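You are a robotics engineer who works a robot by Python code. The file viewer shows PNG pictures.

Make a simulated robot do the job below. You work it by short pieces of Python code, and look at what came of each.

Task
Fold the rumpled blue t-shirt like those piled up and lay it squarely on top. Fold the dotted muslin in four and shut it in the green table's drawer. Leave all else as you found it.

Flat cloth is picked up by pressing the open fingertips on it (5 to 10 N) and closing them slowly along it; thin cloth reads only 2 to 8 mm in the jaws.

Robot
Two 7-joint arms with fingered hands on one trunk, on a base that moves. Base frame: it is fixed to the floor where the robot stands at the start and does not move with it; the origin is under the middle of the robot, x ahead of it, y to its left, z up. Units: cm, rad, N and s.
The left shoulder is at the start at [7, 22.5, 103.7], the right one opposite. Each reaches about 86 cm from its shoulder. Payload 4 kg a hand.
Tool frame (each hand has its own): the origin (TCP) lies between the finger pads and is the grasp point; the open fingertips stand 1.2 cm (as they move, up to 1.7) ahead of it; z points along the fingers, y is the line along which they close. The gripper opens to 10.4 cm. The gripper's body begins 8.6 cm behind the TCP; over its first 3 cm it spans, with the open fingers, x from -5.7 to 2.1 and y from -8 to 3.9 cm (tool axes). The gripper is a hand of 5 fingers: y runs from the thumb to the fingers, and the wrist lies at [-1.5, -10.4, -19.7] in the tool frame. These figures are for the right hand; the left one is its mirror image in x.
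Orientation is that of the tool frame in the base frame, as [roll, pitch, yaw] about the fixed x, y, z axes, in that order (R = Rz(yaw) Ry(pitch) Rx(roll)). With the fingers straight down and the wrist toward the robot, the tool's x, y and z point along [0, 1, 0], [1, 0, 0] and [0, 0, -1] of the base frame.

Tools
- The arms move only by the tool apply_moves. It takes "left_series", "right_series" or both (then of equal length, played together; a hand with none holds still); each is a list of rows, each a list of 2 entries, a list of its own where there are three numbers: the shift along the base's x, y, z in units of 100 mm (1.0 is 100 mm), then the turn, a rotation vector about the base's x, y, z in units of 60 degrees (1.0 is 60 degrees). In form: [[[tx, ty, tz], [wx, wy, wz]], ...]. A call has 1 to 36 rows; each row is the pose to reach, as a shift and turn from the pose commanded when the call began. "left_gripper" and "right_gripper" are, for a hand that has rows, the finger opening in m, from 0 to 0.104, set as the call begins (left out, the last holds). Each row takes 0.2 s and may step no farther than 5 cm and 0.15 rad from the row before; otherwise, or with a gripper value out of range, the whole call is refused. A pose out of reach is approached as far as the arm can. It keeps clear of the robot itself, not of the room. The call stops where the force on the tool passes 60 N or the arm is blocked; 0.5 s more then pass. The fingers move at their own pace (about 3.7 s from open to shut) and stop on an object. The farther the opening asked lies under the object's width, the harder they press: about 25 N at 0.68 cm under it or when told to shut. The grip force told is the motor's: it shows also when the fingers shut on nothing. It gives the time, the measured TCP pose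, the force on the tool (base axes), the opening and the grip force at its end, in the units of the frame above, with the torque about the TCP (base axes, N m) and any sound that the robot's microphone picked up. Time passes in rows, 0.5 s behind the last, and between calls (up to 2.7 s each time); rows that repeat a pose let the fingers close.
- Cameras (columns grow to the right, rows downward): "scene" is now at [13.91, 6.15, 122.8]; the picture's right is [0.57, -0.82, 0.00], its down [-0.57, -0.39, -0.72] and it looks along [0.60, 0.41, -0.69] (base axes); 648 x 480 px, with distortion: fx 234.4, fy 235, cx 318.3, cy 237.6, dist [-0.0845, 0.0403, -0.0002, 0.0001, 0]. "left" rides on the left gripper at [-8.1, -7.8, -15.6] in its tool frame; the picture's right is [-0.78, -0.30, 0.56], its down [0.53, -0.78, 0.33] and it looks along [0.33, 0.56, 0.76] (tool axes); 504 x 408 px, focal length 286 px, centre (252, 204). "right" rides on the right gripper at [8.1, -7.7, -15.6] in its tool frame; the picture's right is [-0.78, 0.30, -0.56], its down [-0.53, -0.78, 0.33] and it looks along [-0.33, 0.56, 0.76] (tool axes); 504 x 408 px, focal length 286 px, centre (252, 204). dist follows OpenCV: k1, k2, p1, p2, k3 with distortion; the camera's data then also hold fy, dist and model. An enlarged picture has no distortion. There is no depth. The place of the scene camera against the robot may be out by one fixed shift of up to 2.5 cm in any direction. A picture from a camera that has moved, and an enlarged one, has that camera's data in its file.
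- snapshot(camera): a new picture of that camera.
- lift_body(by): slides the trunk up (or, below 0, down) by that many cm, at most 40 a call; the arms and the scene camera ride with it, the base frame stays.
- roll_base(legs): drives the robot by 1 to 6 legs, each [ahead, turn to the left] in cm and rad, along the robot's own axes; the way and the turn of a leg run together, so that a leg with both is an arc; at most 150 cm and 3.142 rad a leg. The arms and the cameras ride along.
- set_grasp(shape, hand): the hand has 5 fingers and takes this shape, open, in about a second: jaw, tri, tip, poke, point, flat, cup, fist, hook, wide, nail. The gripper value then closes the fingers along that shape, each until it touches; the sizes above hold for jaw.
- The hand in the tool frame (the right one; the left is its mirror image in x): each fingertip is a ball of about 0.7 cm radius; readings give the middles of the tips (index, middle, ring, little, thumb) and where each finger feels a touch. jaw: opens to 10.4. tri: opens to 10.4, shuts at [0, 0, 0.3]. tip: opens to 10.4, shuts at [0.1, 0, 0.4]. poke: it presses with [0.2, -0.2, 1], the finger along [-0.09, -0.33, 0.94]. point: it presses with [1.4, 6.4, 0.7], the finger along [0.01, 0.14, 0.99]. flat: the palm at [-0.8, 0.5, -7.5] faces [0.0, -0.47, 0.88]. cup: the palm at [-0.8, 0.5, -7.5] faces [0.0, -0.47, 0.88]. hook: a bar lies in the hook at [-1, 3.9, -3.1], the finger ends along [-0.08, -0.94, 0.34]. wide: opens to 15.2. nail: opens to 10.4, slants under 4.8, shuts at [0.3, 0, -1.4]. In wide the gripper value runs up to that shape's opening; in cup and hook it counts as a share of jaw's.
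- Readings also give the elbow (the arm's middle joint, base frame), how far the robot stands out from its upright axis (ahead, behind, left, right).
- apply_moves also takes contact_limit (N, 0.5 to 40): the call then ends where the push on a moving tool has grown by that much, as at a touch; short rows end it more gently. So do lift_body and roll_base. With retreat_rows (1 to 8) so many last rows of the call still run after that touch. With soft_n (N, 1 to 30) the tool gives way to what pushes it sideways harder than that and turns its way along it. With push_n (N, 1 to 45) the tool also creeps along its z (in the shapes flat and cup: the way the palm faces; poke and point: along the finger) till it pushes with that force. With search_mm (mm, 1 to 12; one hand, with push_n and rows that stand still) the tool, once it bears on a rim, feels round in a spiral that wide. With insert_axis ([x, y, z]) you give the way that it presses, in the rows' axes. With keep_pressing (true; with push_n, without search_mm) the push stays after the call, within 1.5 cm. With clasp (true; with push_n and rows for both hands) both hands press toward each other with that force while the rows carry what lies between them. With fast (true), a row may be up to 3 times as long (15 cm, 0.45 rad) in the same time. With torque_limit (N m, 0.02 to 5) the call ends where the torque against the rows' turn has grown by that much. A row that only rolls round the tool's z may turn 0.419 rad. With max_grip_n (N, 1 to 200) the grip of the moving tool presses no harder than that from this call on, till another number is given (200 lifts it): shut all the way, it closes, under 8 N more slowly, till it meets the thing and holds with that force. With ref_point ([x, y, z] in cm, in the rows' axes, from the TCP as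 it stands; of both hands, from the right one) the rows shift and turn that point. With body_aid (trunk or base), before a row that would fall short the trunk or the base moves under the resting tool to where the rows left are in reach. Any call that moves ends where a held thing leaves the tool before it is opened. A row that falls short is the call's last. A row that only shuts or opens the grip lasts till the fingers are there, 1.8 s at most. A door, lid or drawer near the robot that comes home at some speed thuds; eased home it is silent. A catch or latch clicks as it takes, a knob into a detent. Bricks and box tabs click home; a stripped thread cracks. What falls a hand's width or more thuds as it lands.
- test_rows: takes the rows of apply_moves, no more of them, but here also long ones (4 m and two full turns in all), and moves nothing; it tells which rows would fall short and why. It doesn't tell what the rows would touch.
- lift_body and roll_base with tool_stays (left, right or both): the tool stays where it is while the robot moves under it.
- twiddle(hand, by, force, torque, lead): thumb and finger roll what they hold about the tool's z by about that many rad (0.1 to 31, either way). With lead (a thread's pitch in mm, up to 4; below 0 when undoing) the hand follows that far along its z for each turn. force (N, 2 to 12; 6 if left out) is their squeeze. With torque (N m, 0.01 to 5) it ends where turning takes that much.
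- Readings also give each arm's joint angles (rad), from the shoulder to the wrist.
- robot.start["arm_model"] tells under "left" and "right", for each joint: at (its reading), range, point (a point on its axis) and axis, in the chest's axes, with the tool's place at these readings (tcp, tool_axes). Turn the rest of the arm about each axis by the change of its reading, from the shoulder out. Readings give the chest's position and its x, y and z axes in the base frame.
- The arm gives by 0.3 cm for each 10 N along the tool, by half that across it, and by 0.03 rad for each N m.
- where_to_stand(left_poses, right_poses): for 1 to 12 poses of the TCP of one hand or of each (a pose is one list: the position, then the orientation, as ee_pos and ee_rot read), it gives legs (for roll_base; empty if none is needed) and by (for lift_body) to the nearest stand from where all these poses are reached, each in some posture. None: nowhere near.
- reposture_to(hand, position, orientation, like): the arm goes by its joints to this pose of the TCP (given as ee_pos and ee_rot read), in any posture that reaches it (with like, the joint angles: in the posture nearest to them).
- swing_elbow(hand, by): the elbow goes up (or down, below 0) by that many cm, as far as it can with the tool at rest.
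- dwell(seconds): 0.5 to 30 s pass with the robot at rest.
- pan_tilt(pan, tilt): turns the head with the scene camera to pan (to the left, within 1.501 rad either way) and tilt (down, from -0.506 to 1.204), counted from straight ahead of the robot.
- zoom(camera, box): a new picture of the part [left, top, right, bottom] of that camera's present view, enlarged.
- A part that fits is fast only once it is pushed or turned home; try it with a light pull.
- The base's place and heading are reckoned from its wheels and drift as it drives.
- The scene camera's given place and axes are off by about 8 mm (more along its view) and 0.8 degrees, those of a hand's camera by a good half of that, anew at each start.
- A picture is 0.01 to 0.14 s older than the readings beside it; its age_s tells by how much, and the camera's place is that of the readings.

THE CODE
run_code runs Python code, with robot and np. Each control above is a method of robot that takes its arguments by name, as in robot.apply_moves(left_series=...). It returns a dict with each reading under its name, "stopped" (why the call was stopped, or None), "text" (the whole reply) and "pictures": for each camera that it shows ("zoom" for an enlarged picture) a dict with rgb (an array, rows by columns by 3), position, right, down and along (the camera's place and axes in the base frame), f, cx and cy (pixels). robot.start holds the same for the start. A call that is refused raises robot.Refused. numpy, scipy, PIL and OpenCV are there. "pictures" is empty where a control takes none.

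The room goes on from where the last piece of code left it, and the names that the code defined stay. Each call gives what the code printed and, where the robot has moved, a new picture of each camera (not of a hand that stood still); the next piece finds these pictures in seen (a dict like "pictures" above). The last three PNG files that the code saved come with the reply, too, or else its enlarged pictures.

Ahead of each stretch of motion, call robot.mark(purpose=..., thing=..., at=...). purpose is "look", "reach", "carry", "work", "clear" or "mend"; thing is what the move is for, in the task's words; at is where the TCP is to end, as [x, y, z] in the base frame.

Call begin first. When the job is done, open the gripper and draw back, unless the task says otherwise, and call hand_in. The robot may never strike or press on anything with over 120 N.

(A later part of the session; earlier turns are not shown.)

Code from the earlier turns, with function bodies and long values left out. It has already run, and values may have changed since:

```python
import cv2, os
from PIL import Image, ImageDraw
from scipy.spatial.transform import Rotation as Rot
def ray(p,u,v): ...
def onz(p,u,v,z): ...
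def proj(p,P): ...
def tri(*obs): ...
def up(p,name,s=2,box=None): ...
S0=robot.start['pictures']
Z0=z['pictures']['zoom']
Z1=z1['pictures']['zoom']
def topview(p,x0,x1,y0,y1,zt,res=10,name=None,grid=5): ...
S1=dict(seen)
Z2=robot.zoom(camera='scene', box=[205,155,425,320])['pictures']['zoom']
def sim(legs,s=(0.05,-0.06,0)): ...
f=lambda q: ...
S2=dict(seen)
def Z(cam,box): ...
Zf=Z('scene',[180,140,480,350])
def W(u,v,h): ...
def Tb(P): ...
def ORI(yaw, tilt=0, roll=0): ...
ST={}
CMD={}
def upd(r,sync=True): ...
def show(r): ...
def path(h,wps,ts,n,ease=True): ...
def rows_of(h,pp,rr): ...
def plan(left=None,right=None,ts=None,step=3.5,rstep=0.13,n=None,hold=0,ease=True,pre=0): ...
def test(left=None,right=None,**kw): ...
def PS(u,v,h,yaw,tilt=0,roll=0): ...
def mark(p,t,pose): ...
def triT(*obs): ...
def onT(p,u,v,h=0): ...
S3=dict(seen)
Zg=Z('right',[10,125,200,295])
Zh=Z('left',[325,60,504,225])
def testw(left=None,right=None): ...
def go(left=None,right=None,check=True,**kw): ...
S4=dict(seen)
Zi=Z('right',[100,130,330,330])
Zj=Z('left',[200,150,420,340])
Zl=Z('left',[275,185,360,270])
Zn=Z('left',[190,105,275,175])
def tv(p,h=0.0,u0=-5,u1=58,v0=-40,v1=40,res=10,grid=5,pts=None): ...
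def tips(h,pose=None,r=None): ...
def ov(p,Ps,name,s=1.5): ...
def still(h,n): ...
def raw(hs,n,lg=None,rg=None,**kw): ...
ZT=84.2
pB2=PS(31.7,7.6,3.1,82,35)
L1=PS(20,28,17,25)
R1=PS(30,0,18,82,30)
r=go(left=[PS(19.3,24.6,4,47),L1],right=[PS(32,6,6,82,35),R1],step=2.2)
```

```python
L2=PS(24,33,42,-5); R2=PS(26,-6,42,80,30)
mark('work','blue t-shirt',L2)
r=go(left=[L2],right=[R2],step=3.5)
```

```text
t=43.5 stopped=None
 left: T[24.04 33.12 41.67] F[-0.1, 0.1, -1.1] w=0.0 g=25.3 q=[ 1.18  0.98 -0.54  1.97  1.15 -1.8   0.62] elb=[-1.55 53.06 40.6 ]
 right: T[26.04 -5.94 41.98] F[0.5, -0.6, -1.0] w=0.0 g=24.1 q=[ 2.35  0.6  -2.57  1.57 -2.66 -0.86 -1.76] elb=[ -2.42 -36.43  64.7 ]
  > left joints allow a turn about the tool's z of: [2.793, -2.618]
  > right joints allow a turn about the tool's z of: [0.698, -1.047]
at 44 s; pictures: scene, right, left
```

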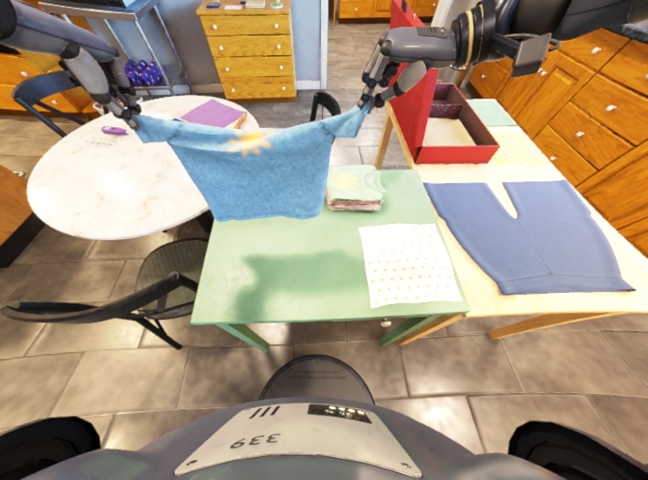

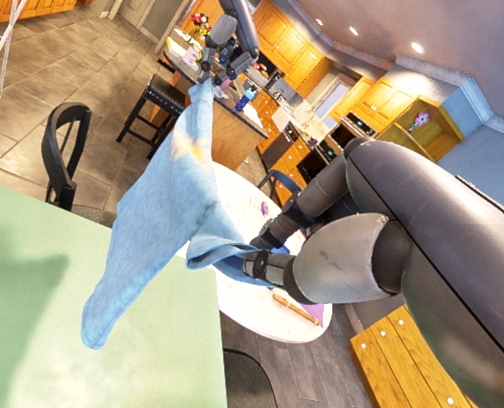

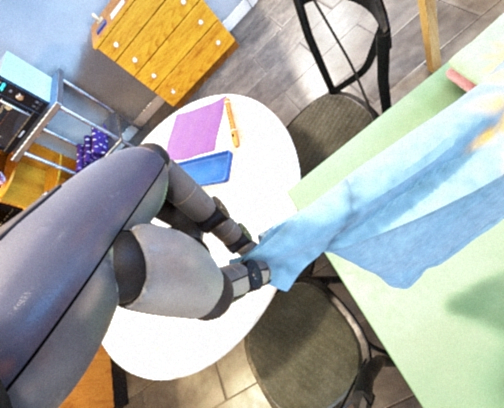

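```python
S6=dict(seen)
Za=Z('scene',[115,70,385,250]); Zb=Z('right',[70,60,330,360]); Zc=Z('left',[220,70,504,310])
```

```text
at 45 s; pictures: 066_zoom.png, 067_zoom.png, 068_zoom.png
```

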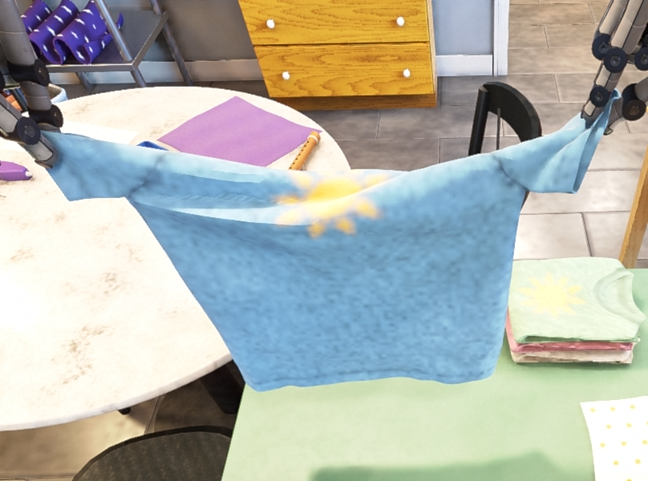

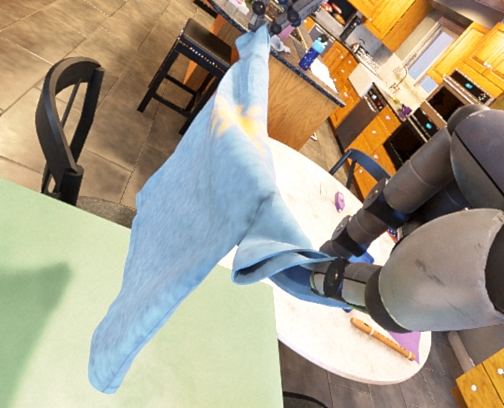

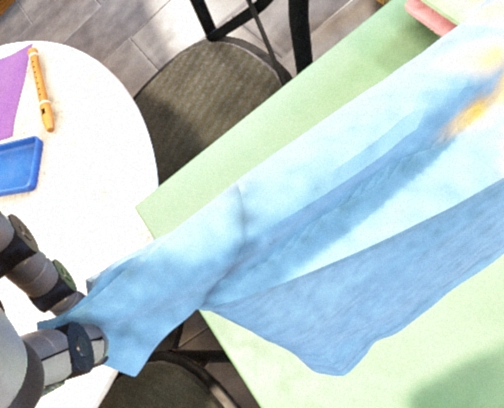

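```python
print('hemL',triT((Za,255,391),(Zc,340,375),(Zb,137,197)))
print('hemR',triT((Za,492,378),(Zb,108,393)))
print('pitL',triT((Za,128,197),(Zc,200,308)))
print('pitR',triT((Za,527,192),(Zb,240,243)))
print('cuffL low',triT((Za,68,199),(Zc,136,376)))
print('cuffR low',triT((Za,575,192),(Zb,234,282)))
print('sun',triT((Za,330,200),(Zb,240,122)))
print('seamL top',triT((Za,165,152),(Zc,237,184)))
```

```text
hemL (array([21.75, 28.38, 14.77]), [0.58, 0.41, 0.23])
hemR (array([25.68,  2.64, 11.39]), [0.47, 0.47])
pitL (array([22.65, 29.78, 38.47]), [0.35, 0.35])
pitR (array([24.56, -0.27, 36.8 ]), [0.12, 0.12])
cuffL low (array([21.6 , 33.38, 39.05]), [0.37, 0.37])
cuffR low (array([23.97, -4.05, 37.14]), [0.16, 0.16])
sun (array([23.89, 15.53, 37.2 ]), [0.33, 0.33])
seamL top (array([24.22, 25.91, 41.31]), [0.68, 0.68])
at 45 s; pictures: none, as the robot has not moved
```

```python
La=PS(42,33.7,31,-5); Ra=PS(42,-6.7,33.3,80,30)
Lb=PS(30,33.7,19.5,-5,5); Rb=PS(29.5,-6.7,21.5,80,30)
Lc=PS(16,33.7,6.5,-8,15); Rc=PS(14.5,-6.7,7.5,80,30)
Ld=PS(9.0,33.7,2.3,-12,25); Rd=PS(6.8,-6.7,2.8,80,30)
testw(left=[La,Lb,Lc,Ld],right=[Ra,Rb,Rc,Rd])
mark('carry','blue t-shirt',La)
r=go(left=[La],right=[Ra],step=2.5)
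Za=Z('scene',[150,70,400,260])
```

```text
every row is in reach
t=47.5 stopped=None
 left: T[41.97 33.73 30.65] F[1.1, -2.3, 0.6] w=0.0 g=24.4 q=[ 1.18  0.67 -0.71  1.29  0.87 -1.4   0.28] elb=[ 4.84 45.57 37.6 ]
 right: T[42.   -6.67 33.33] F[0.1, -0.9, 1.6] w=0.0 g=25.4 q=[ 1.7   0.21 -2.47  0.4  -2.64 -1.33 -1.67] elb=[  9.48 -24.7   49.2 ]
  > left joints allow a turn about the tool's z of: [1.047, -1.745]
  > right joints allow a turn about the tool's z of: [1.047, 0.0]
at 48 s; pictures: scene, right, left, 072_zoom.png
```

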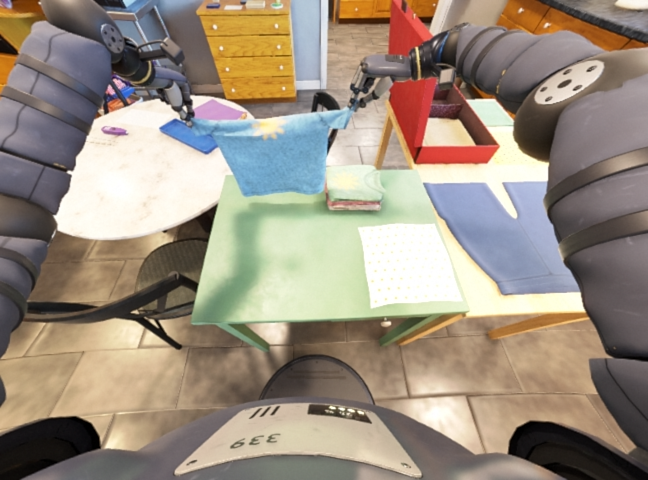

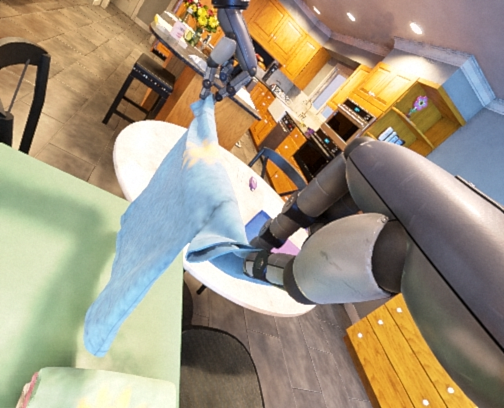

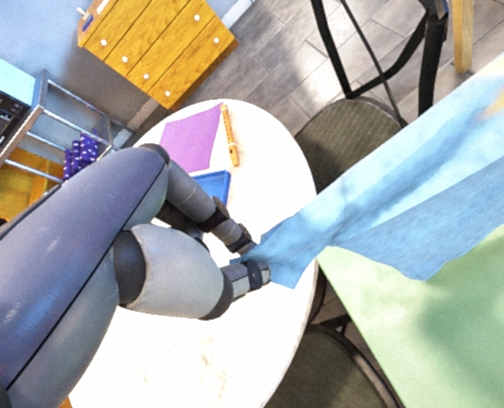

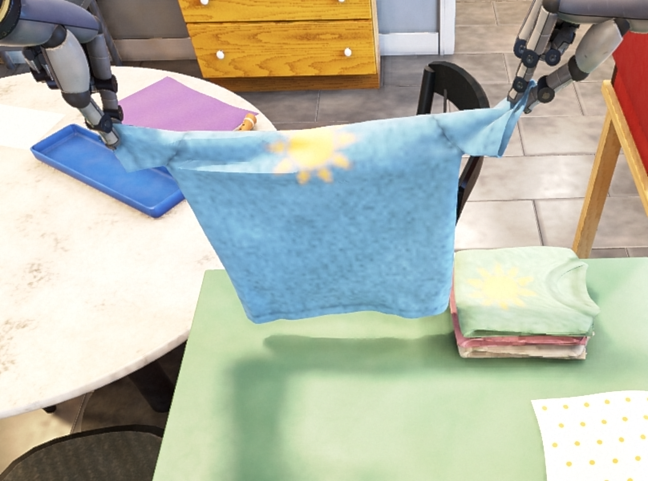

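```python
La2=PS(40,33.9,27,-5); Ra2=PS(40,-6.5,29.3,80,30)
Lb=PS(30,34,18,-5,5); Rb=PS(29.5,-6.4,19.8,80,30)
Lc=PS(16.5,34,6.5,-8,15); Rc=PS(15,-6.4,7.3,80,30)
Ld=PS(9.0,34,2.3,-12,25); Rd=PS(7.0,-6.4,2.8,80,30)
mark('carry','blue t-shirt',Ld)
r=go(left=[La2,Lb,Lc,Ld],right=[Ra2,Rb,Rc,Rd],step=2.5)
Za=Z('scene',[185,190,375,335])
```

```text
t=53.2 stopped=None
 left: T[ 9.01 34.07  1.98] F[-1.6, -2.0, -0.2] w=0.0 g=24.8 q=[-0.7   0.92 -0.17  2.08 -0.77 -0.35  1.51] elb=[-31.48  53.63  29.9 ]
 right: T[ 6.93 -6.4   2.78] F[-0.1, 0.1, 1.0] w=0.0 g=25.1 q=[ 1.24  0.9  -2.27  1.79 -2.56 -0.46 -2.85] elb=[ -3.53 -43.44  38.2 ]
  > left joints allow a turn about the tool's z of: [4.363, -2.269]
  > right joints allow a turn about the tool's z of: [0.349, -0.698]
at 53 s; pictures: scene, right, left, 076_zoom.png
```

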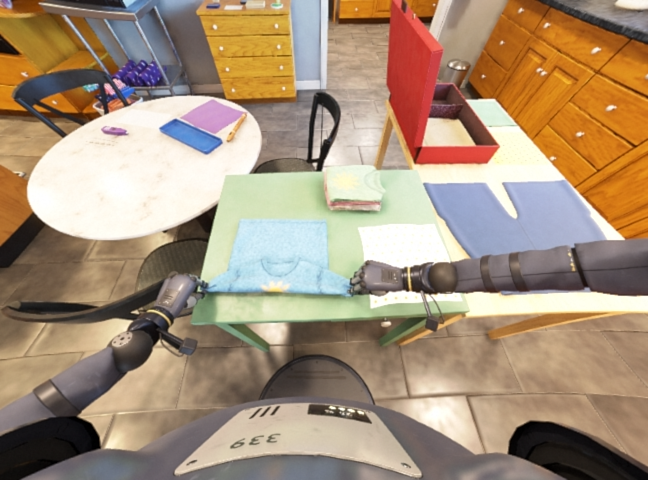

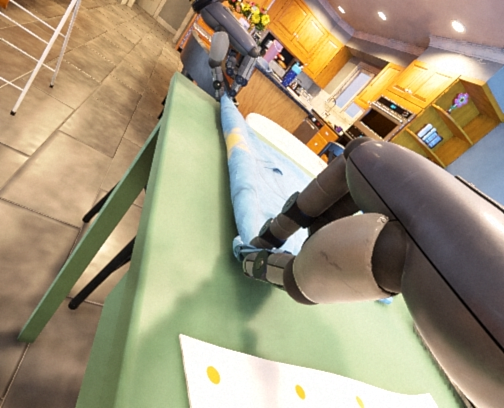

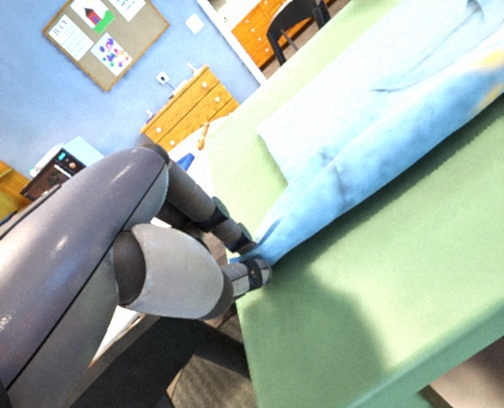

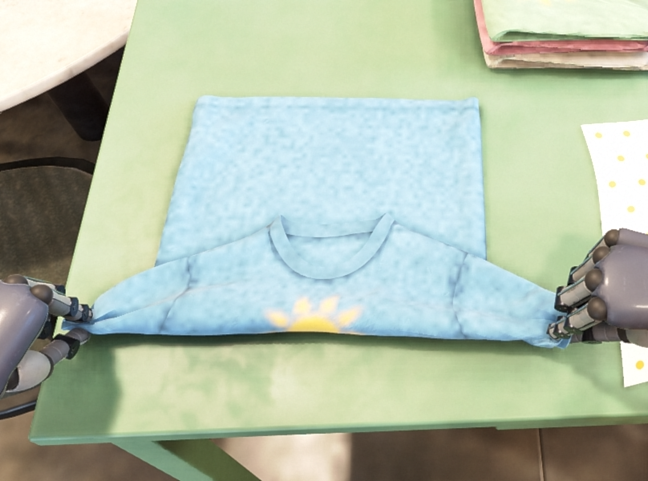

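```python
S7=dict(seen); ST7=dict(ST)
Z7l=Z('scene',[180,270,225,304]); Z7r=Z('scene',[332,268,377,302])
ov(Z7l,tips('left')[[0,4]],'a.png',1); ov(Z7r,tips('right')[[0,4]],'b.png',1)
tv(Za,0.5,-5,42,-12,40,15).save('c.png')
print([Tb(x) for x in tips('left')[[0,4]]],[Tb(x) for x in tips('right')[[0,4]]])
for n,uv in dict(NL=(25,404),NR=(623,380),FL=(103,93),FR=(508,82)).items(): print(n,onT(Zf,*uv,0))
```

```text
[array([ 9.55, 33.82,  1.84]), array([ 8.2 , 34.04,  1.31])] [array([ 6.93, -5.65,  2.62]), array([ 6.82, -6.78,  2.04])]
NL [ 0.27 37.9   0.  ]
NR [  0.34 -38.02   0.  ]
FL [56.26 38.13 -0.  ]
FR [ 56.36 -38.47  -0.  ]
at 53 s; pictures: a.png, b.png, c.png
```

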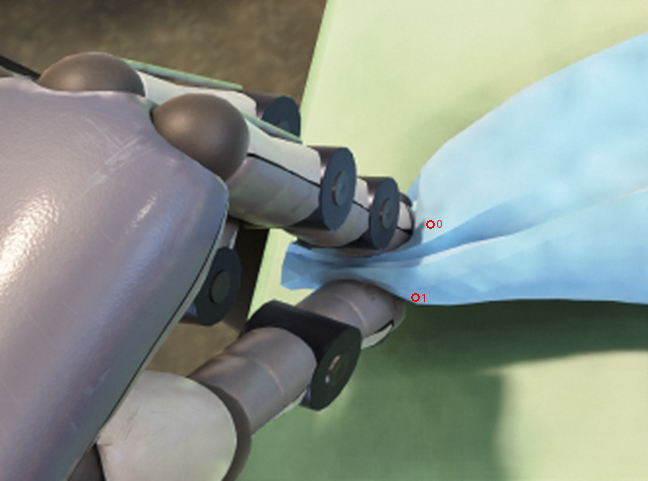

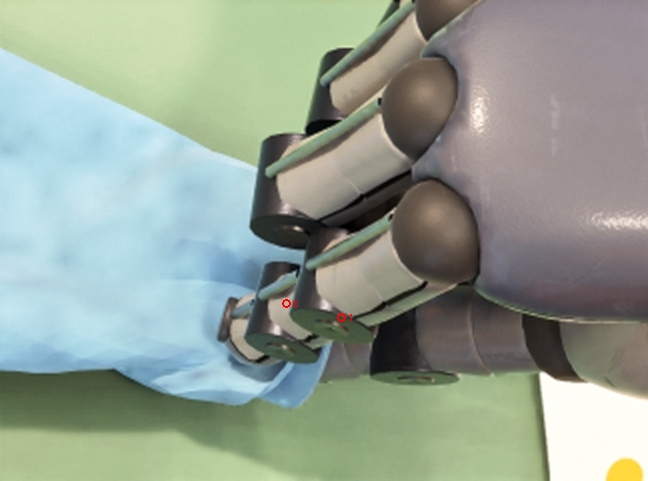

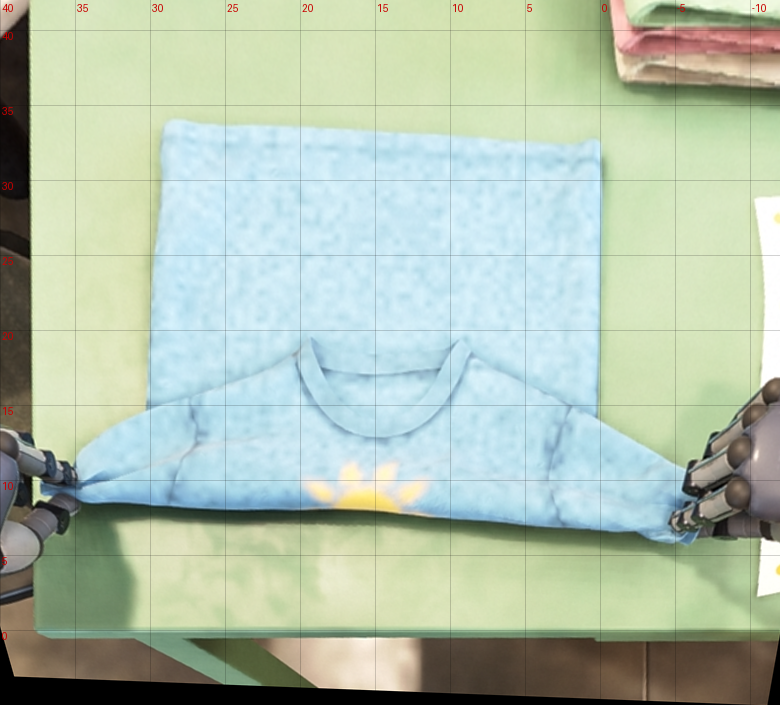

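```python
import glob
def dots(p,minA=2,maxA=400,th=25):
    im=np.asarray(p['rgb']).astype(np.float32)
    y=(im[...,0]+im[...,1])/2-im[...,2]
    yb=cv2.GaussianBlur(y,(0,0),0.8); k=max(9,int(p['f']/25)|1)
    bg=cv2.medianBlur(np.clip(y+50,0,255).astype(np.uint8),k).astype(np.float32)-50
    lum=cv2.medianBlur(np.asarray(p['rgb']).astype(np.uint8).min(2),k)
    m=((yb-bg>th)&(lum>175)&(bg<22)).astype(np.uint8)
    n,lab,st,c=cv2.connectedComponentsWithStats(m)
    out=[]
    for i in range(1,n):
        if minA<=st[i,4]<=maxA:
            ys,xs=np.nonzero(lab==i); w=(yb-bg)[ys,xs]; out.append([(xs*w).sum()/w.sum()+.5,(ys*w).sum()/w.sum()+.5])
    return np.array(out)
views=dict(Z0=Z0,Z1=Z1,Z2=Z2,S0l=S0['left'],S0r=S0['right'],S1l=S1['left'],S1r=S1['right'],Zf=Zf,S2r=S2['right'],S4l=S4['left'],S7r=S7['right'])
import matplotlib; matplotlib.use('Agg'); import matplotlib.pyplot as plt
fig,ax=plt.subplots(1,2,figsize=(16,8)); D={}
for n,p in views.items():
    d=dots(p,th=14 if n in('S1l','S0l') else 22); D[n]=d
    if len(d)==0: print(n,0); continue
    q=np.array([onT(p,*x,0.3) for x in d]); ok=(q[:,0]>0)&(q[:,0]<33)&(q[:,1]>-41)&(q[:,1]<-7); D[n]=d[ok]; q=q[ok]; print(n,len(q))
    ax[int(n in('Zf','S2r','S4l','S7r'))].plot(-q[:,1],q[:,0],'.',label=n)
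for a in ax: a.legend(); a.axis('equal')
plt.savefig('a.png',dpi=70)
```

```text
Traceback (most recent call last):
  File "code31", line 17, in <module>
    import matplotlib; matplotlib.use('Agg'); import matplotlib.pyplot as plt
    ^^^^^^^^^^^^^^^^^
ModuleNotFoundError: No module named 'matplotlib'
at 53 s; pictures: none, as the robot has not moved
```

```python
D={}; Q={}
im=Image.new('RGB',(1400,700),'white'); dr=ImageDraw.Draw(im)
cols=['red','green','blue','orange','purple','cyan','black']
for i,(n,p) in enumerate(views.items()):
    d=dots(p,th=14 if n in('S1l','S0l') else 22); D[n]=d
    if len(d)==0: print(n,0); continue
    q=np.array([onT(p,*x,0.3) for x in d]); ok=(q[:,0]>0)&(q[:,0]<33)&(q[:,1]>-41)&(q[:,1]<-7); D[n]=d[ok]; q=q[ok]; Q[n]=q; print(n,len(q),cols[i%7])
    off=700*int(i>=7)
    for u,v,_ in q:
        x=off+(-7-v)*20; y=(34-u)*20; dr.ellipse([x-2,y-2,x+2,y+2],fill=cols[i%7])
im.save('a.png')
```

```text
Z0 75 red
Z1 66 green
Z2 77 blue
S0l 48 orange
S0r 27 purple
S1l 39 cyan
S1r 77 black
Zf 77 red
S2r 36 green
S4l 0 blue
S7r 6 orange
at 53 s; pictures: a.png
```

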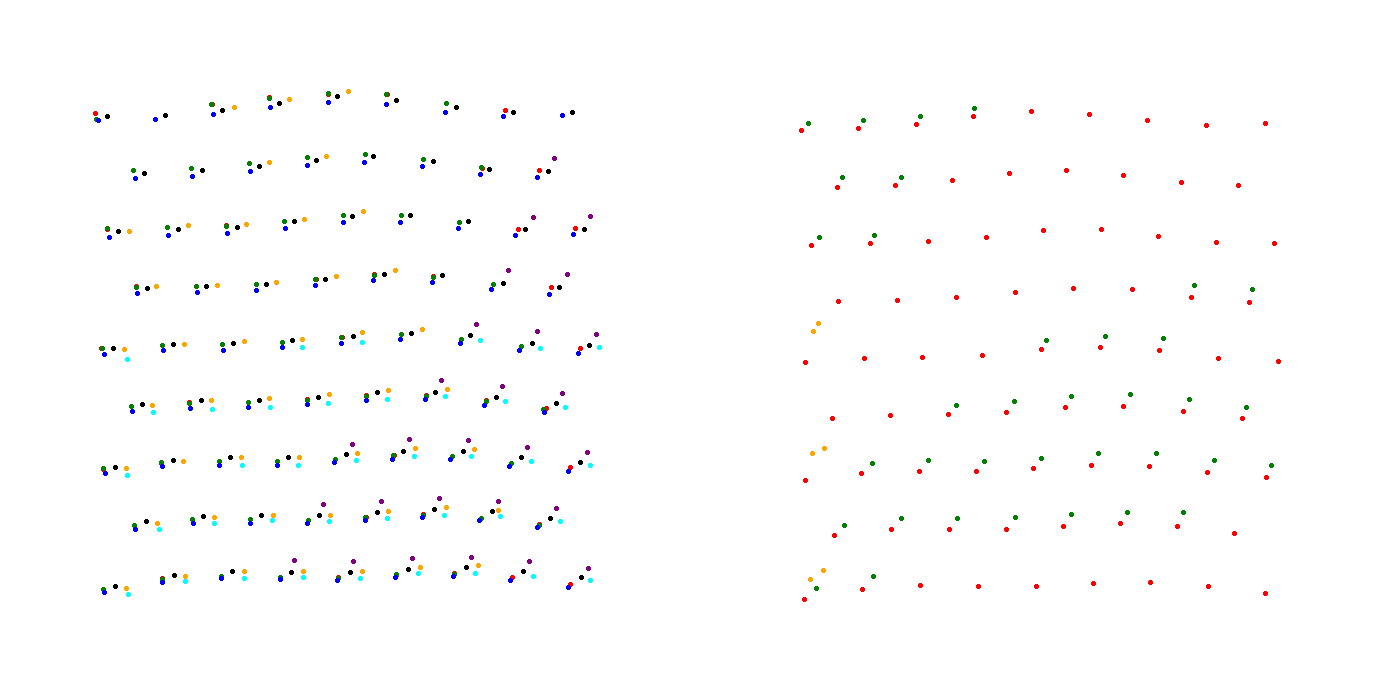

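```python
from scipy.optimize import least_squares
camof=dict(Z0='scene',Z1='scene',Z2='scene',S0l='left',S0r='right',S1l='left',S1r='right',Zf='scene',S2r='right')
ref=Q['Zf'][:,:2]
OBS=[] # cam,pic,pre,idx,uv,sigma
for n,c in camof.items():
    q=Q[n][:,:2]; sh=np.zeros(2)
    for it in range(3):
        dd=np.linalg.norm((q+sh)[:,None]-ref[None],axis=2); j=dd.argmin(1); sh=np.median(ref[j]-q,axis=0)
    for k in range(len(q)):
        if dd[k,j[k]]<0.7: OBS.append((c,views[n],n not in('Zf','S2r'),j[k],D[n][k],1.5))
pts=[W(u,v,0.3) for u,v in ref]; zfix=[0.15]*len(pts)
def addpt(obs,zs=None):
    X,_=tri(*[(p,u,v) for c,p,pre,(u,v) in obs]); 
    if zs: X[2]=ZT
    pts.append(X); zfix.append(zs or 100)
    for c,p,pre,uv in obs: OBS.append((c,p,pre,len(pts)-1,np.array(uv,float)+.5,1.0 if p['f']<400 else 2.0))
addpt([('scene',Zf,0,(103,93)),('right',S2['right'],0,(96,58)),('left',S2['left'],0,(293,122)),('right',S3['right'],0,(208,111)),('left',S3['left'],0,(224,147))],0.3)
addpt([('right',Zg,0,(123,39)),('left',Zh,0,(131,388)),('right',S2['right'],0,(42,220)),('left',S2['left'],0,(430,198))])
addpt([('right',Zg,0,(70,262)),('left',Zh,0,(385,296)),('left',Zl,0,(173,353))])
addpt([('right',Zg,0,(444,307)),('left',Zh,0,(265,25)),('left',Zn,0,(263,92))])
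addpt([('right',Zg,0,(39,133)),('left',Zh,0,(271,381))])
addpt([('scene',Zf,0,(381,204)),('right',S2['right'],0,(244,273)),('right',S3['right'],0,(195,374)),('left',S4['left'],0,(338,33))],0.5)
KN=[] # known points
t=tips('left',r=ST7); KN+=[('scene',Z7l,t[0],(388,222),12),('scene',Z7l,t[4],(372,308),12)]
t=tips('right',r=ST7); KN+=[('scene',Z7r,t[0],(258,330),12)]
def fake(h):
    c={'left':([-8.1,-7.8,-15.6],[-0.78,-0.30,0.56],[0.53,-0.78,0.33],[0.33,0.56,0.76])}
# fingertips in the hand cameras (S4: both hands open, known poses)
def toolpt(p,ee,loc): return ee[0]+ee[1].apply(loc)
eeL=(W(13.59,13.78,9.03+1.5),ORI(-25)); eeR=(W(28.51,1.5,6.91+1.5),ORI(90,25))
KN+=[('left',Zj,toolpt(Zj,eeL,[-0.07,2.44,0.38]),(105,167),5),('right',Zi,toolpt(Zi,eeR,[0.04,2.73,0.44]),(363,185),5)]
def adj(p,x,b=None):
    A=np.array([p['right'],p['down'],p['along']],float).T
    U,_,Vt=np.linalg.svd(A); A=U@Vt
    pos=p['position']+A@x[:3]; A=A@Rot.from_rotvec(x[3:6]).as_matrix()
    if b is not None:
        Rb=Rot.from_euler('z',b[2]).as_matrix(); c=np.array([80,40,0]); pos=Rb@(pos-c)+c+[b[0],b[1],0]; A=Rb@A
    q=dict(p); q.update(position=pos,right=A[:,0],down=A[:,1],along=A[:,2]); return q
ci=dict(scene=0,left=6,right=12); P0=np.array(pts); zf=np.array(zfix)
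groups={}
for c,p,pre,j,uv,s in OBS: groups.setdefault(id(p),[c,p,pre,[],[],[]]); g=groups[id(p)]; g[3].append(j); g[4].append(uv); g[5].append(s)
sig=np.array([1.3]*3+[.012]*3+([.4]*3+[.007]*3)*2+[1,1,.02])
def res(x):
    P=x[21:].reshape(-1,3); out=[x[:21]/sig,(P[:,2]-P0[:,2])/zf]
    for c,p,pre,j,uv,s in groups.values():
        out.append(((proj(adj(p,x[ci[c]:ci[c]+6],x[18:21] if pre else None),P[j])-np.array(uv))/np.array(s)[:,None]).ravel())
    for c,p,X,uv,s in KN: out.append((proj(adj(p,x[ci[c]:ci[c]+6]),X)[0]-uv)/s)
    return np.concatenate(out)
sol=least_squares(res,np.concatenate([np.zeros(21),P0.ravel()]),loss='soft_l1',x_scale=np.concatenate([sig,np.ones(P0.size)*.3]),max_nfev=30)
x=sol.x; CAL={c:x[i:i+6] for c,i in ci.items()}
for c in CAL: print(c,CAL[c][:3],np.degrees(CAL[c][3:]))
print(x[18:21],np.std(sol.fun),sol.fun[-10:]); print(sol.fun[-40:-10])
print([Tb(p) for p in x[21:].reshape(-1,3)[-6:]], np.mean(x[21:].reshape(-1,3)[:77,2])-ZT)
Zfc=adj(Zf,CAL['scene'])
for n,uv in dict(NL=(25,404),NR=(623,380),FL=(103,93),FR=(508,82)).items(): print(n,onT(Zfc,*uv,0))
```

```text
scene [ 0.78 -0.49  0.57] [-0.7   0.01  0.04]
left [0.3  0.16 0.37] [-0.03 -0.06  0.14]
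right [-0.95  0.19 -0.1 ] [-0.47  0.74 -0.04]
[-0.23  0.36 -0.  ] 5.034127887805948 [-0.46 -0.59 -0.39 -1.56 -0.72 -3.02  0.52 -1.   -0.66 -0.21]
[ -0.53  -0.13  -2.98   0.75  -0.47   2.03  -0.99  -0.58  -0.98   0.26   0.7   -1.27  -0.16  -1.81  -0.15   0.07  -1.22  -0.57   0.12  -0.52  -0.5   -0.64
  -0.15  -0.14   0.5    0.27   0.48  -0.04 173.52  -9.78]
[array([55.2 , 37.2 , -0.07]), array([20.41, 26.23,  1.18]), array([15.32, 13.12,  0.65]), array([32.42,  4.92,  2.98]), array([15.44, 20.33,  0.89]), array([ 30.6 , -12.03,  -4.59])] 0.3045381293869127
NL [ 0.13 36.93 -0.  ]
NR [  0.13 -38.5   -0.  ]
FL [55.02 36.76 -0.  ]
FR [ 55.02 -38.53  -0.  ]
at 53 s; pictures: none, as the robot has not moved
```

```python
g=groups.pop(id(S4['left']))
sol=least_squares(res,x,loss='soft_l1',x_scale=np.concatenate([sig,np.ones(P0.size)*.3]),max_nfev=40)
x=sol.x; CAL={c:x[i:i+6].copy() for c,i in ci.items()}
for c in CAL: print(c,CAL[c][:3],np.degrees(CAL[c][3:]))
print(np.std(sol.fun),sol.fun[-14:])
def Z(cam,box): return adj(robot.zoom(camera=cam,box=[int(b) for b in box])['pictures']['zoom'],CAL[cam])
def SN(cam): return adj(seen[cam],CAL[cam])
def zbox(cam,u0,u1,v0,v1,h=0,m=4):
    p=adj(robot.snapshot(camera=cam)['pictures'][cam],CAL[cam])
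    uv=proj(p,[W(u,v,h) for u in(u0,u1) for v in(v0,v1)]); H,Wd=p['rgb'].shape[:2]
    return Z(cam,[max(0,uv[:,0].min()-m),max(0,uv[:,1].min()-m),min(Wd,uv[:,0].max()+m),min(H,uv[:,1].max()+m)])
Za=zbox('scene',3,24,0,30)
Zb=Z('left',[340,0,504,130]); Zc=Z('right',[215,120,335,240])
print('neckL',triT((Za,*[0,0]),(Zb,0,0)) if 0 else '')
```

```text
scene [ 0.74 -0.47  0.57] [-0.68 -0.01  0.01]
left [0.33 0.21 0.37] [-0.04 -0.15  0.12]
right [-0.99  0.2  -0.15] [-0.43  0.74 -0.05]
0.26743785479028936 [ 0.49  0.29  0.47  0.02 -0.23 -0.63 -0.17 -1.6  -0.49 -2.94  0.56 -1.33 -0.45 -0.15]
neckL
at 53 s; pictures: 081_zoom.png, 082_zoom.png, 083_zoom.png
```

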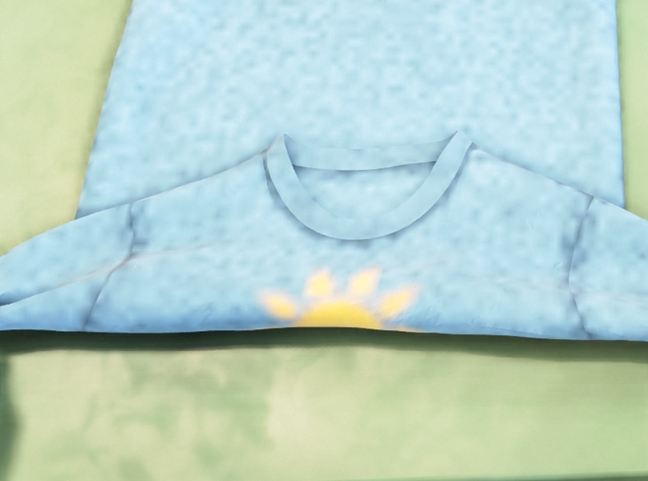

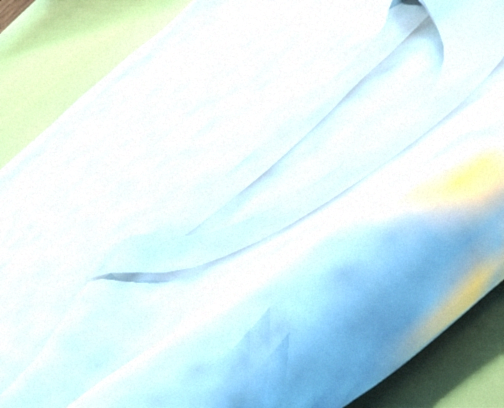

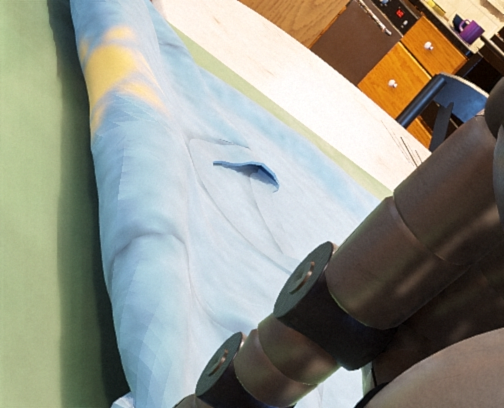

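```python
Lh=PS(13,30,8,0,0); Rh=PS(12,-3,8,20,0)
mark('reach','blue t-shirt',Lh)
r=go(left=[PS(9,34.3,2.8,-12,25),PS(9,35.2,4.5,-12,22),PS(10.5,34,7.5,-8,12),Lh],
     right=[PS(7,-6.8,2.9,80,30),PS(6.8,-10,3.6,78,28),PS(8.5,-9,8,55,15),Rh],lg=3.5,rg=3.0,ts=[3,5.5,9,14],n=17,ease=False)
Za=zbox('scene',0,36,-10,38)
```

```text
t=58.0 stopped=None
 left: T[13.08 30.11  7.61] F[0.2, -0.6, 0.4] w=3.4 g=0.0 q=[ 0.01  1.04 -0.55  2.27  0.29 -1.17  1.02] elb=[-18.06  54.93  29.1 ]
 right: T[12.07 -2.98  7.98] F[-0.3, -0.3, 1.3] w=3.03 g=0.0 q=[ 0.71  0.68 -1.33  2.18 -2.84  1.3  -2.1 ] elb=[ -5.76 -37.87  26.5 ]
  > left joints allow a turn about the tool's z of: [4.189, -1.571]
  > right joints allow a turn about the tool's z of: [0.0, -0.698]
at 58 s; pictures: scene, right, left, 087_zoom.png
```

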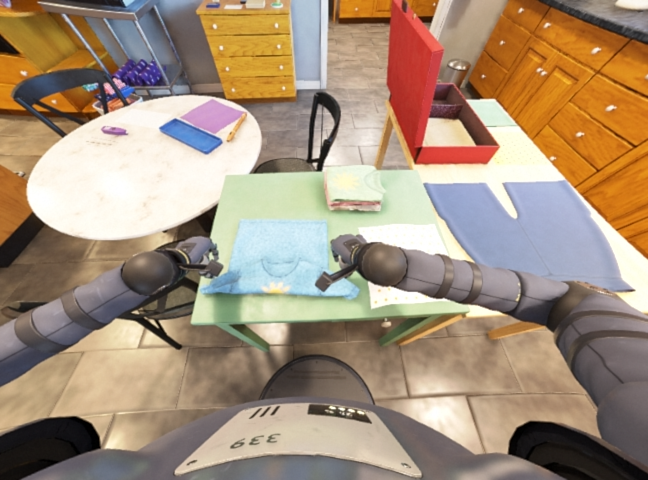

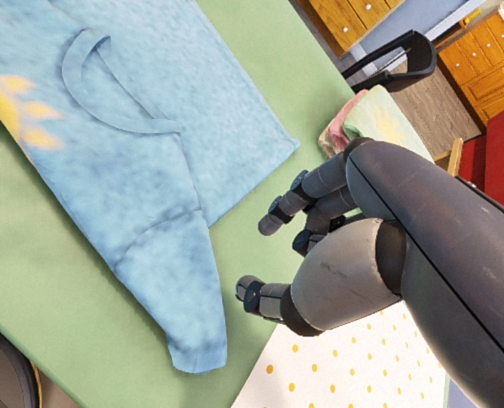

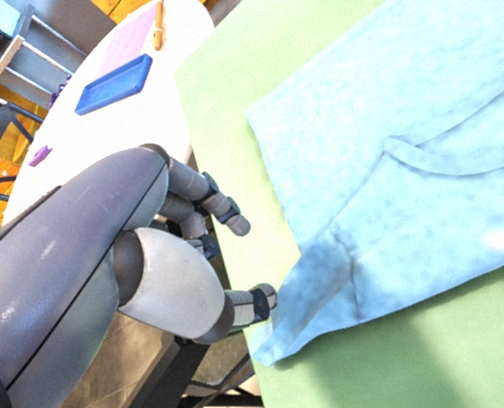

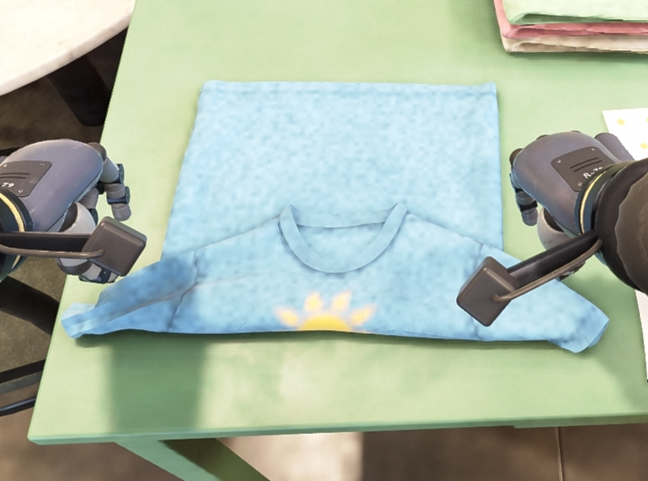

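```python
S8={c:SN(c) for c in seen}
Zs=zbox('scene',10,21,5,23); Zb=Z('right',[40,10,230,165]); Zc=Z('left',[340,80,504,215])
```

```text
at 58 s; pictures: 090_zoom.png, 091_zoom.png, 092_zoom.png
```

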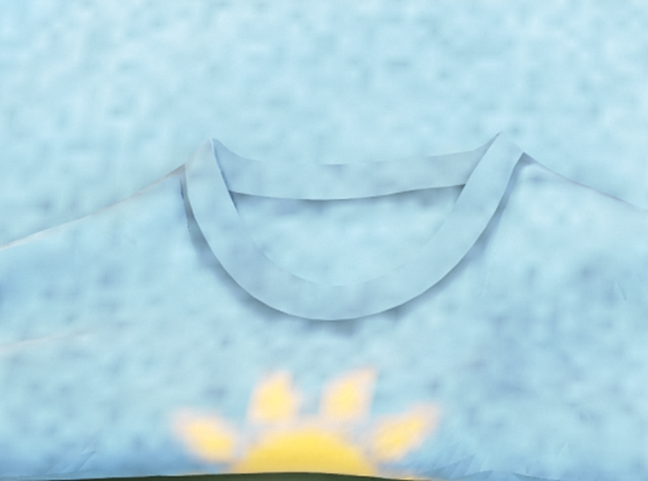

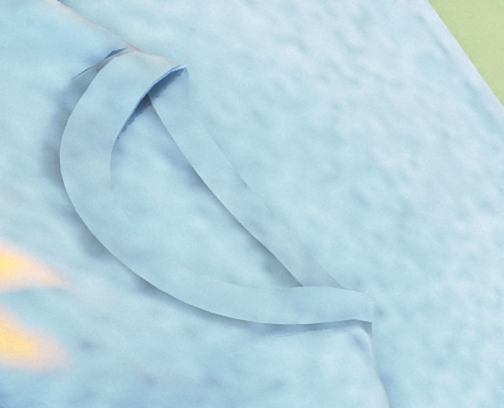

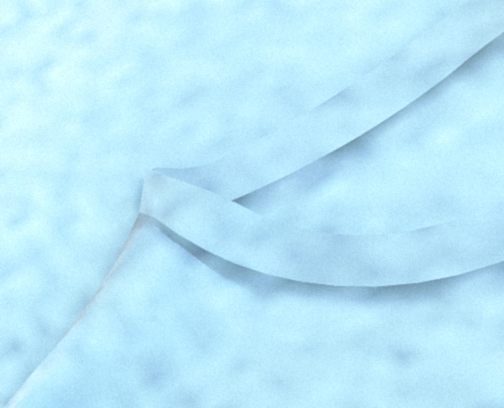

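```python
Lc_,Rc_=S8['left'],S8['right']
print('neckL tip',triT((Zs,213,139),(Zb,186,67),(Zc,153,170)))
print('neckL base',triT((Zs,183,166),(Zb,128,48),(Zc,141,213)))
print('neckR tip',triT((Zs,500,133),(Zb,372,297)))
print('neckR base',triT((Zs,524,153),(Zb,371,322)))
print('seamL top',triT((Za,193,251),(Lc_,334,229)))
print('seamR top',triT((Za,482,243),(Rc_,201,209)))
print('hemL',triT((Za,204,81),(Lc_,247,112)),'hemR',triT((Za,496,84),(Rc_,298,143)))
print('crossL',triT((Za,160,262),(Lc_,300,256)),'crossR',triT((Za,504,250),(Rc_,208,226)))
print('sun tip',triT((Zs,375,370),(Zb,67,285)))
print('cuffR top',triT((Za,609,318),(Rc_,227,365)),'cuffR low',triT((Za,582,352),(Rc_,173,367)))
print('cuffL',triT((Za,75,339),(Lc_,270,366)))
tv(Rc_,1.2,0,36,-12,25,20).save('a.png'); tv(Lc_,1.2,0,36,12,40,20).save('b.png')
```

```text
neckL tip (array([18.73, 18.32,  1.54]), [0.28, 0.22, 0.16])
neckL base (array([17.56, 19.23,  1.7 ]), [0.26, 0.12, 0.2])
neckR tip (array([17.53,  8.39,  3.18]), [0.05, 0.05])
neckR base (array([16.57,  7.6 ,  3.54]), [0.03, 0.03])
seamL top (array([13.32, 25.22,  3.75]), [0.0, 0.0])
seamR top (array([13.01,  1.55,  4.02]), [0.1, 0.1])
hemL (array([33.14, 28.06,  0.65]), [0.1, 0.1]) hemR (array([30.46, -0.4 ,  2.27]), [0.35, 0.35])
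crossL (array([15.96, 30.89, -3.98]), [0.04, 0.04]) crossR (array([12.54, -0.02,  3.76]), [0.33, 0.33])
sun tip (array([ 9.67, 12.1 ,  3.41]), [0.23, 0.23])
cuffR top (array([ 7.32, -8.73,  1.26]), [0.12, 0.12]) cuffR low (array([ 5.31, -6.58, -1.76]), [0.1, 0.1])
cuffL (array([ 7.4 , 34.96,  0.69]), [0.2, 0.2])
at 58 s; pictures: a.png, b.png
```

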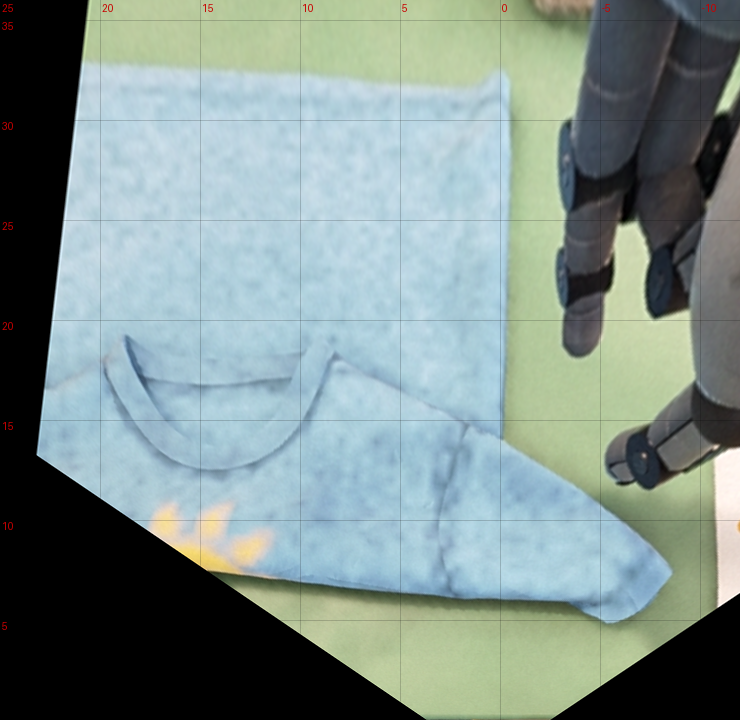

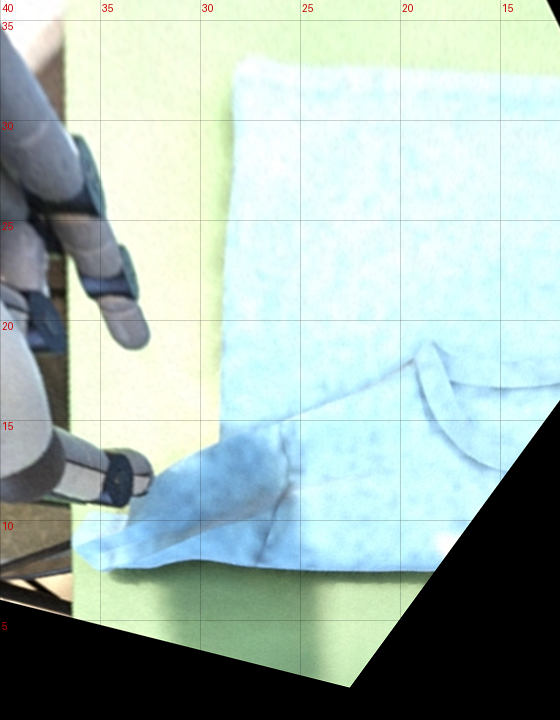

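```python
# roll>0 leans the wrist to the left (+v)
print(ORI(0,0,20).apply([0,0,-1]))
Lg=PS(15.6,21.2,1.9,0,-3,-20); Rg=PS(15.75,6.6,1.9,0,-3,20)
print(ORI(0,0,-20).apply([0,0,-1]))
for yl,tl in((0,0),(15,0),(25,-10),(35,-10)):
    print(yl,tl)
    testw(left=[PS(15.6,21.2,5,0,-3,-20),Lg,PS(7,21.2,9,-yl/2,tl/2,-20),PS(-3,21.3,2,-yl,tl,-20)],right=[PS(15.75,6.6,5,0,-3,20),Rg,PS(7,6.6,9,yl/2,tl/2,20),PS(-3.5,6.6,2,yl,tl,20)])
```

```text
[ 0.05 -0.34  0.94]
[-0.05  0.34  0.94]
0 0
right hand would fall short: row 3, 4 (row 3: joint 5 at its end (1 is at the shoulder); short by 9.4 cm and 0.052 rad; another posture of the arm reaches the last pose; with body_aid the robot looks for a place from which the rows are in reach)
15 0
right hand would fall short: row 3, 4 (row 3: joint 5 at its end (1 is at the shoulder); short by 9.9 cm and 0.122 rad; another posture of the arm reaches the last pose; with body_aid the robot looks for a place from which the rows are in reach)
25 -10
right hand would fall short: row 4 (row 4: joint 5 at its end (1 is at the shoulder); short by 4.3 cm and 0.07 rad; another posture of the arm reaches the last pose; with body_aid the robot looks for a place from which the rows are in reach)
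35 -10
every row is in reach
at 58 s; pictures: scene
```

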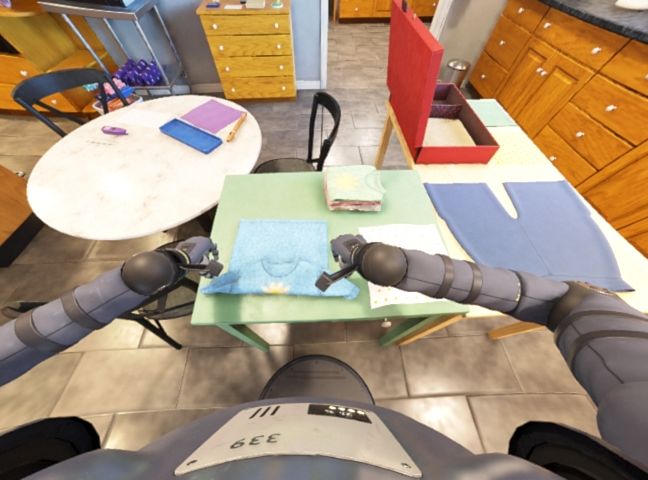

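```python
AM=robot.start['arm_model']
def fk(h,q,chest=None):
    m=AM[h]; R=np.eye(3); t=np.zeros(3); pts=[]
    for i in range(7):
        a=np.array(m['axis'][i]); a=a/np.linalg.norm(a); p=np.array(m['point'][i])
        pts.append(R@p+t)
        Ri=Rot.from_rotvec(a*(q[i]-m['at'][i])).as_matrix()
        t=R@(p-Ri@p)+t; R=R@Ri
    c,A=chest or (np.array(ST['chest position']),np.array(ST['chest axes']).T)
    return c+A@(R@np.array(m['tcp'])+t), Rot.from_matrix(A@R@np.array(m['tool_axes']).T), [c+A@p for p in pts]
def ik(h,pose,q0,chest=None,w=0.03):
    rg=np.array(AM[h]['range'])
    def f(q):
        p,R,_=fk(h,q,chest); return np.concatenate([p-pose[0],20*(R*pose[1].inv()).as_rotvec(),w*(q-q0)])
    s=least_squares(f,np.clip(q0,rg[:,0]+1e-3,rg[:,1]-1e-3),bounds=(rg[:,0],rg[:,1])); return s.x,round(float(np.linalg.norm(s.fun[:6])),2)
for h in('left','right'):
    p,R_,_=fk(h,ST[h+'_joint angles']); print(p-ST[h+'_ee_pos'],(R_*Rot.from_euler('xyz',ST[h+'_ee_rot']).inv()).magnitude())
q0=np.array([0.71,0.68,-1.33,2.18,0.3,-1.3,1.04])
for n,ps in dict(hover=PS(14,4,9,0,-3,20),g=Rg,end=PS(-3.5,6.6,2,20,-10,20),hemR=PS(30,1,1,60),slL=PS(2,30,1,60),pile=PS(44,-18,8,-90,-45),pile2=PS(38,-18,8,-45,-30),mus=PS(4,-34,1,30),mus2=PS(27,-34,1,30)).items():
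    q,e=ik('right',ps,q0); print(n,q,e)
```

```text
[-0.01 -0.05 -0.01] 0.001094901395919203
[0.01 0.   0.07] 0.0013966872026951996
hover [ 0.59  0.51 -1.18  2.08  0.27 -1.31  1.4 ] 0.0
g [ 0.54  0.4  -1.22  1.83  0.16 -1.14  1.4 ] 0.0
end [ 0.39  0.56 -1.42  2.2   0.15 -1.21  1.29] 0.0
hemR [ 0.83  0.3  -1.09  1.14  1.14 -0.87 -0.5 ] 0.0
slL [ 0.7  -0.18 -1.63  1.45  0.32 -1.05  0.67] 0.0
pile [ 1.26  0.1  -0.67  0.13  0.81 -1.27  1.5 ] 2.54
pile2 [ 1.13  0.22 -0.91  0.58  0.78 -1.43  1.01] 0.0
mus [ 0.65  1.53 -1.58  1.96  0.61 -0.12  0.52] 0.0
mus2 [ 0.55  0.9  -0.76  1.27  1.37 -0.75 -0.55] 0.0
at 58 s; pictures: none, as the robot has not moved
```

```python
ps=PS(15,4.5,9,0,-3,20); qn,_=ik('right',ps,q0); qc=np.array(ST['right_joint angles'])
for s in np.linspace(0,1,9):
    p,R_,pts=fk('right',qc+(qn-qc)*s); print(Tb(p),Tb(p+R_.apply([8.1,-7.7,-15.6])),Tb(pts[5]))
mark('reach','blue t-shirt',ps)
try:
    r=robot.reposture_to(hand='right',position=[float(a) for a in ps[0]],orientation=[float(a) for a in ps[1].as_euler('xyz')],like=[float(a) for a in qn]); upd(r); show(r)
except robot.Refused as e: print('refused',e)
```

```text
[12.08 -2.98  8.05] [ 2.13  1.95 23.7 ] [ 2.85 -8.03 27.78]
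[ 5.78  7.37 11.19] [ 4.41  3.06 29.84] [ 3.2  -7.46 27.73]
[ 3.16 14.01 19.75] [ 9.58  0.86 32.17] [ 3.54 -6.9  27.69]
[ 6.28 15.88 28.55] [13.65 -1.84 28.65] [ 3.88 -6.34 27.66]
[13.27 14.04 32.65] [13.04 -2.25 22.5 ] [ 4.22 -5.79 27.63]
[20.02 10.67 30.33] [ 8.47  0.2  19.14] [ 4.55 -5.24 27.6 ]
[23.03  7.68 23.43] [ 4.41  3.79 20.92] [ 4.87 -4.71 27.58]
[21.09  5.75 15.35] [ 4.54  6.31 25.05] [ 5.19 -4.18 27.56]
[15.   4.5  9. ] [ 8.22  6.78 26.81] [ 5.51 -3.65 27.54]
t=63.0 stopped=None
 left: T[13.03 30.09  7.66] F[-0.5, -0.8, -0.7] w=3.4 g=0.0 q=[ 0.01  1.04 -0.55  2.27  0.29 -1.17  1.02] elb=[-18.06  54.93  29.1 ]
 right: T[14.99  4.49  8.99] F[0.5, -0.3, 0.5] w=3.01 g=0.1 q=[ 0.57  0.47 -1.13  2.04  0.27 -1.32  1.36] elb=[ -6.2  -31.84  21.6 ]
at 63 s; pictures: scene, right
```

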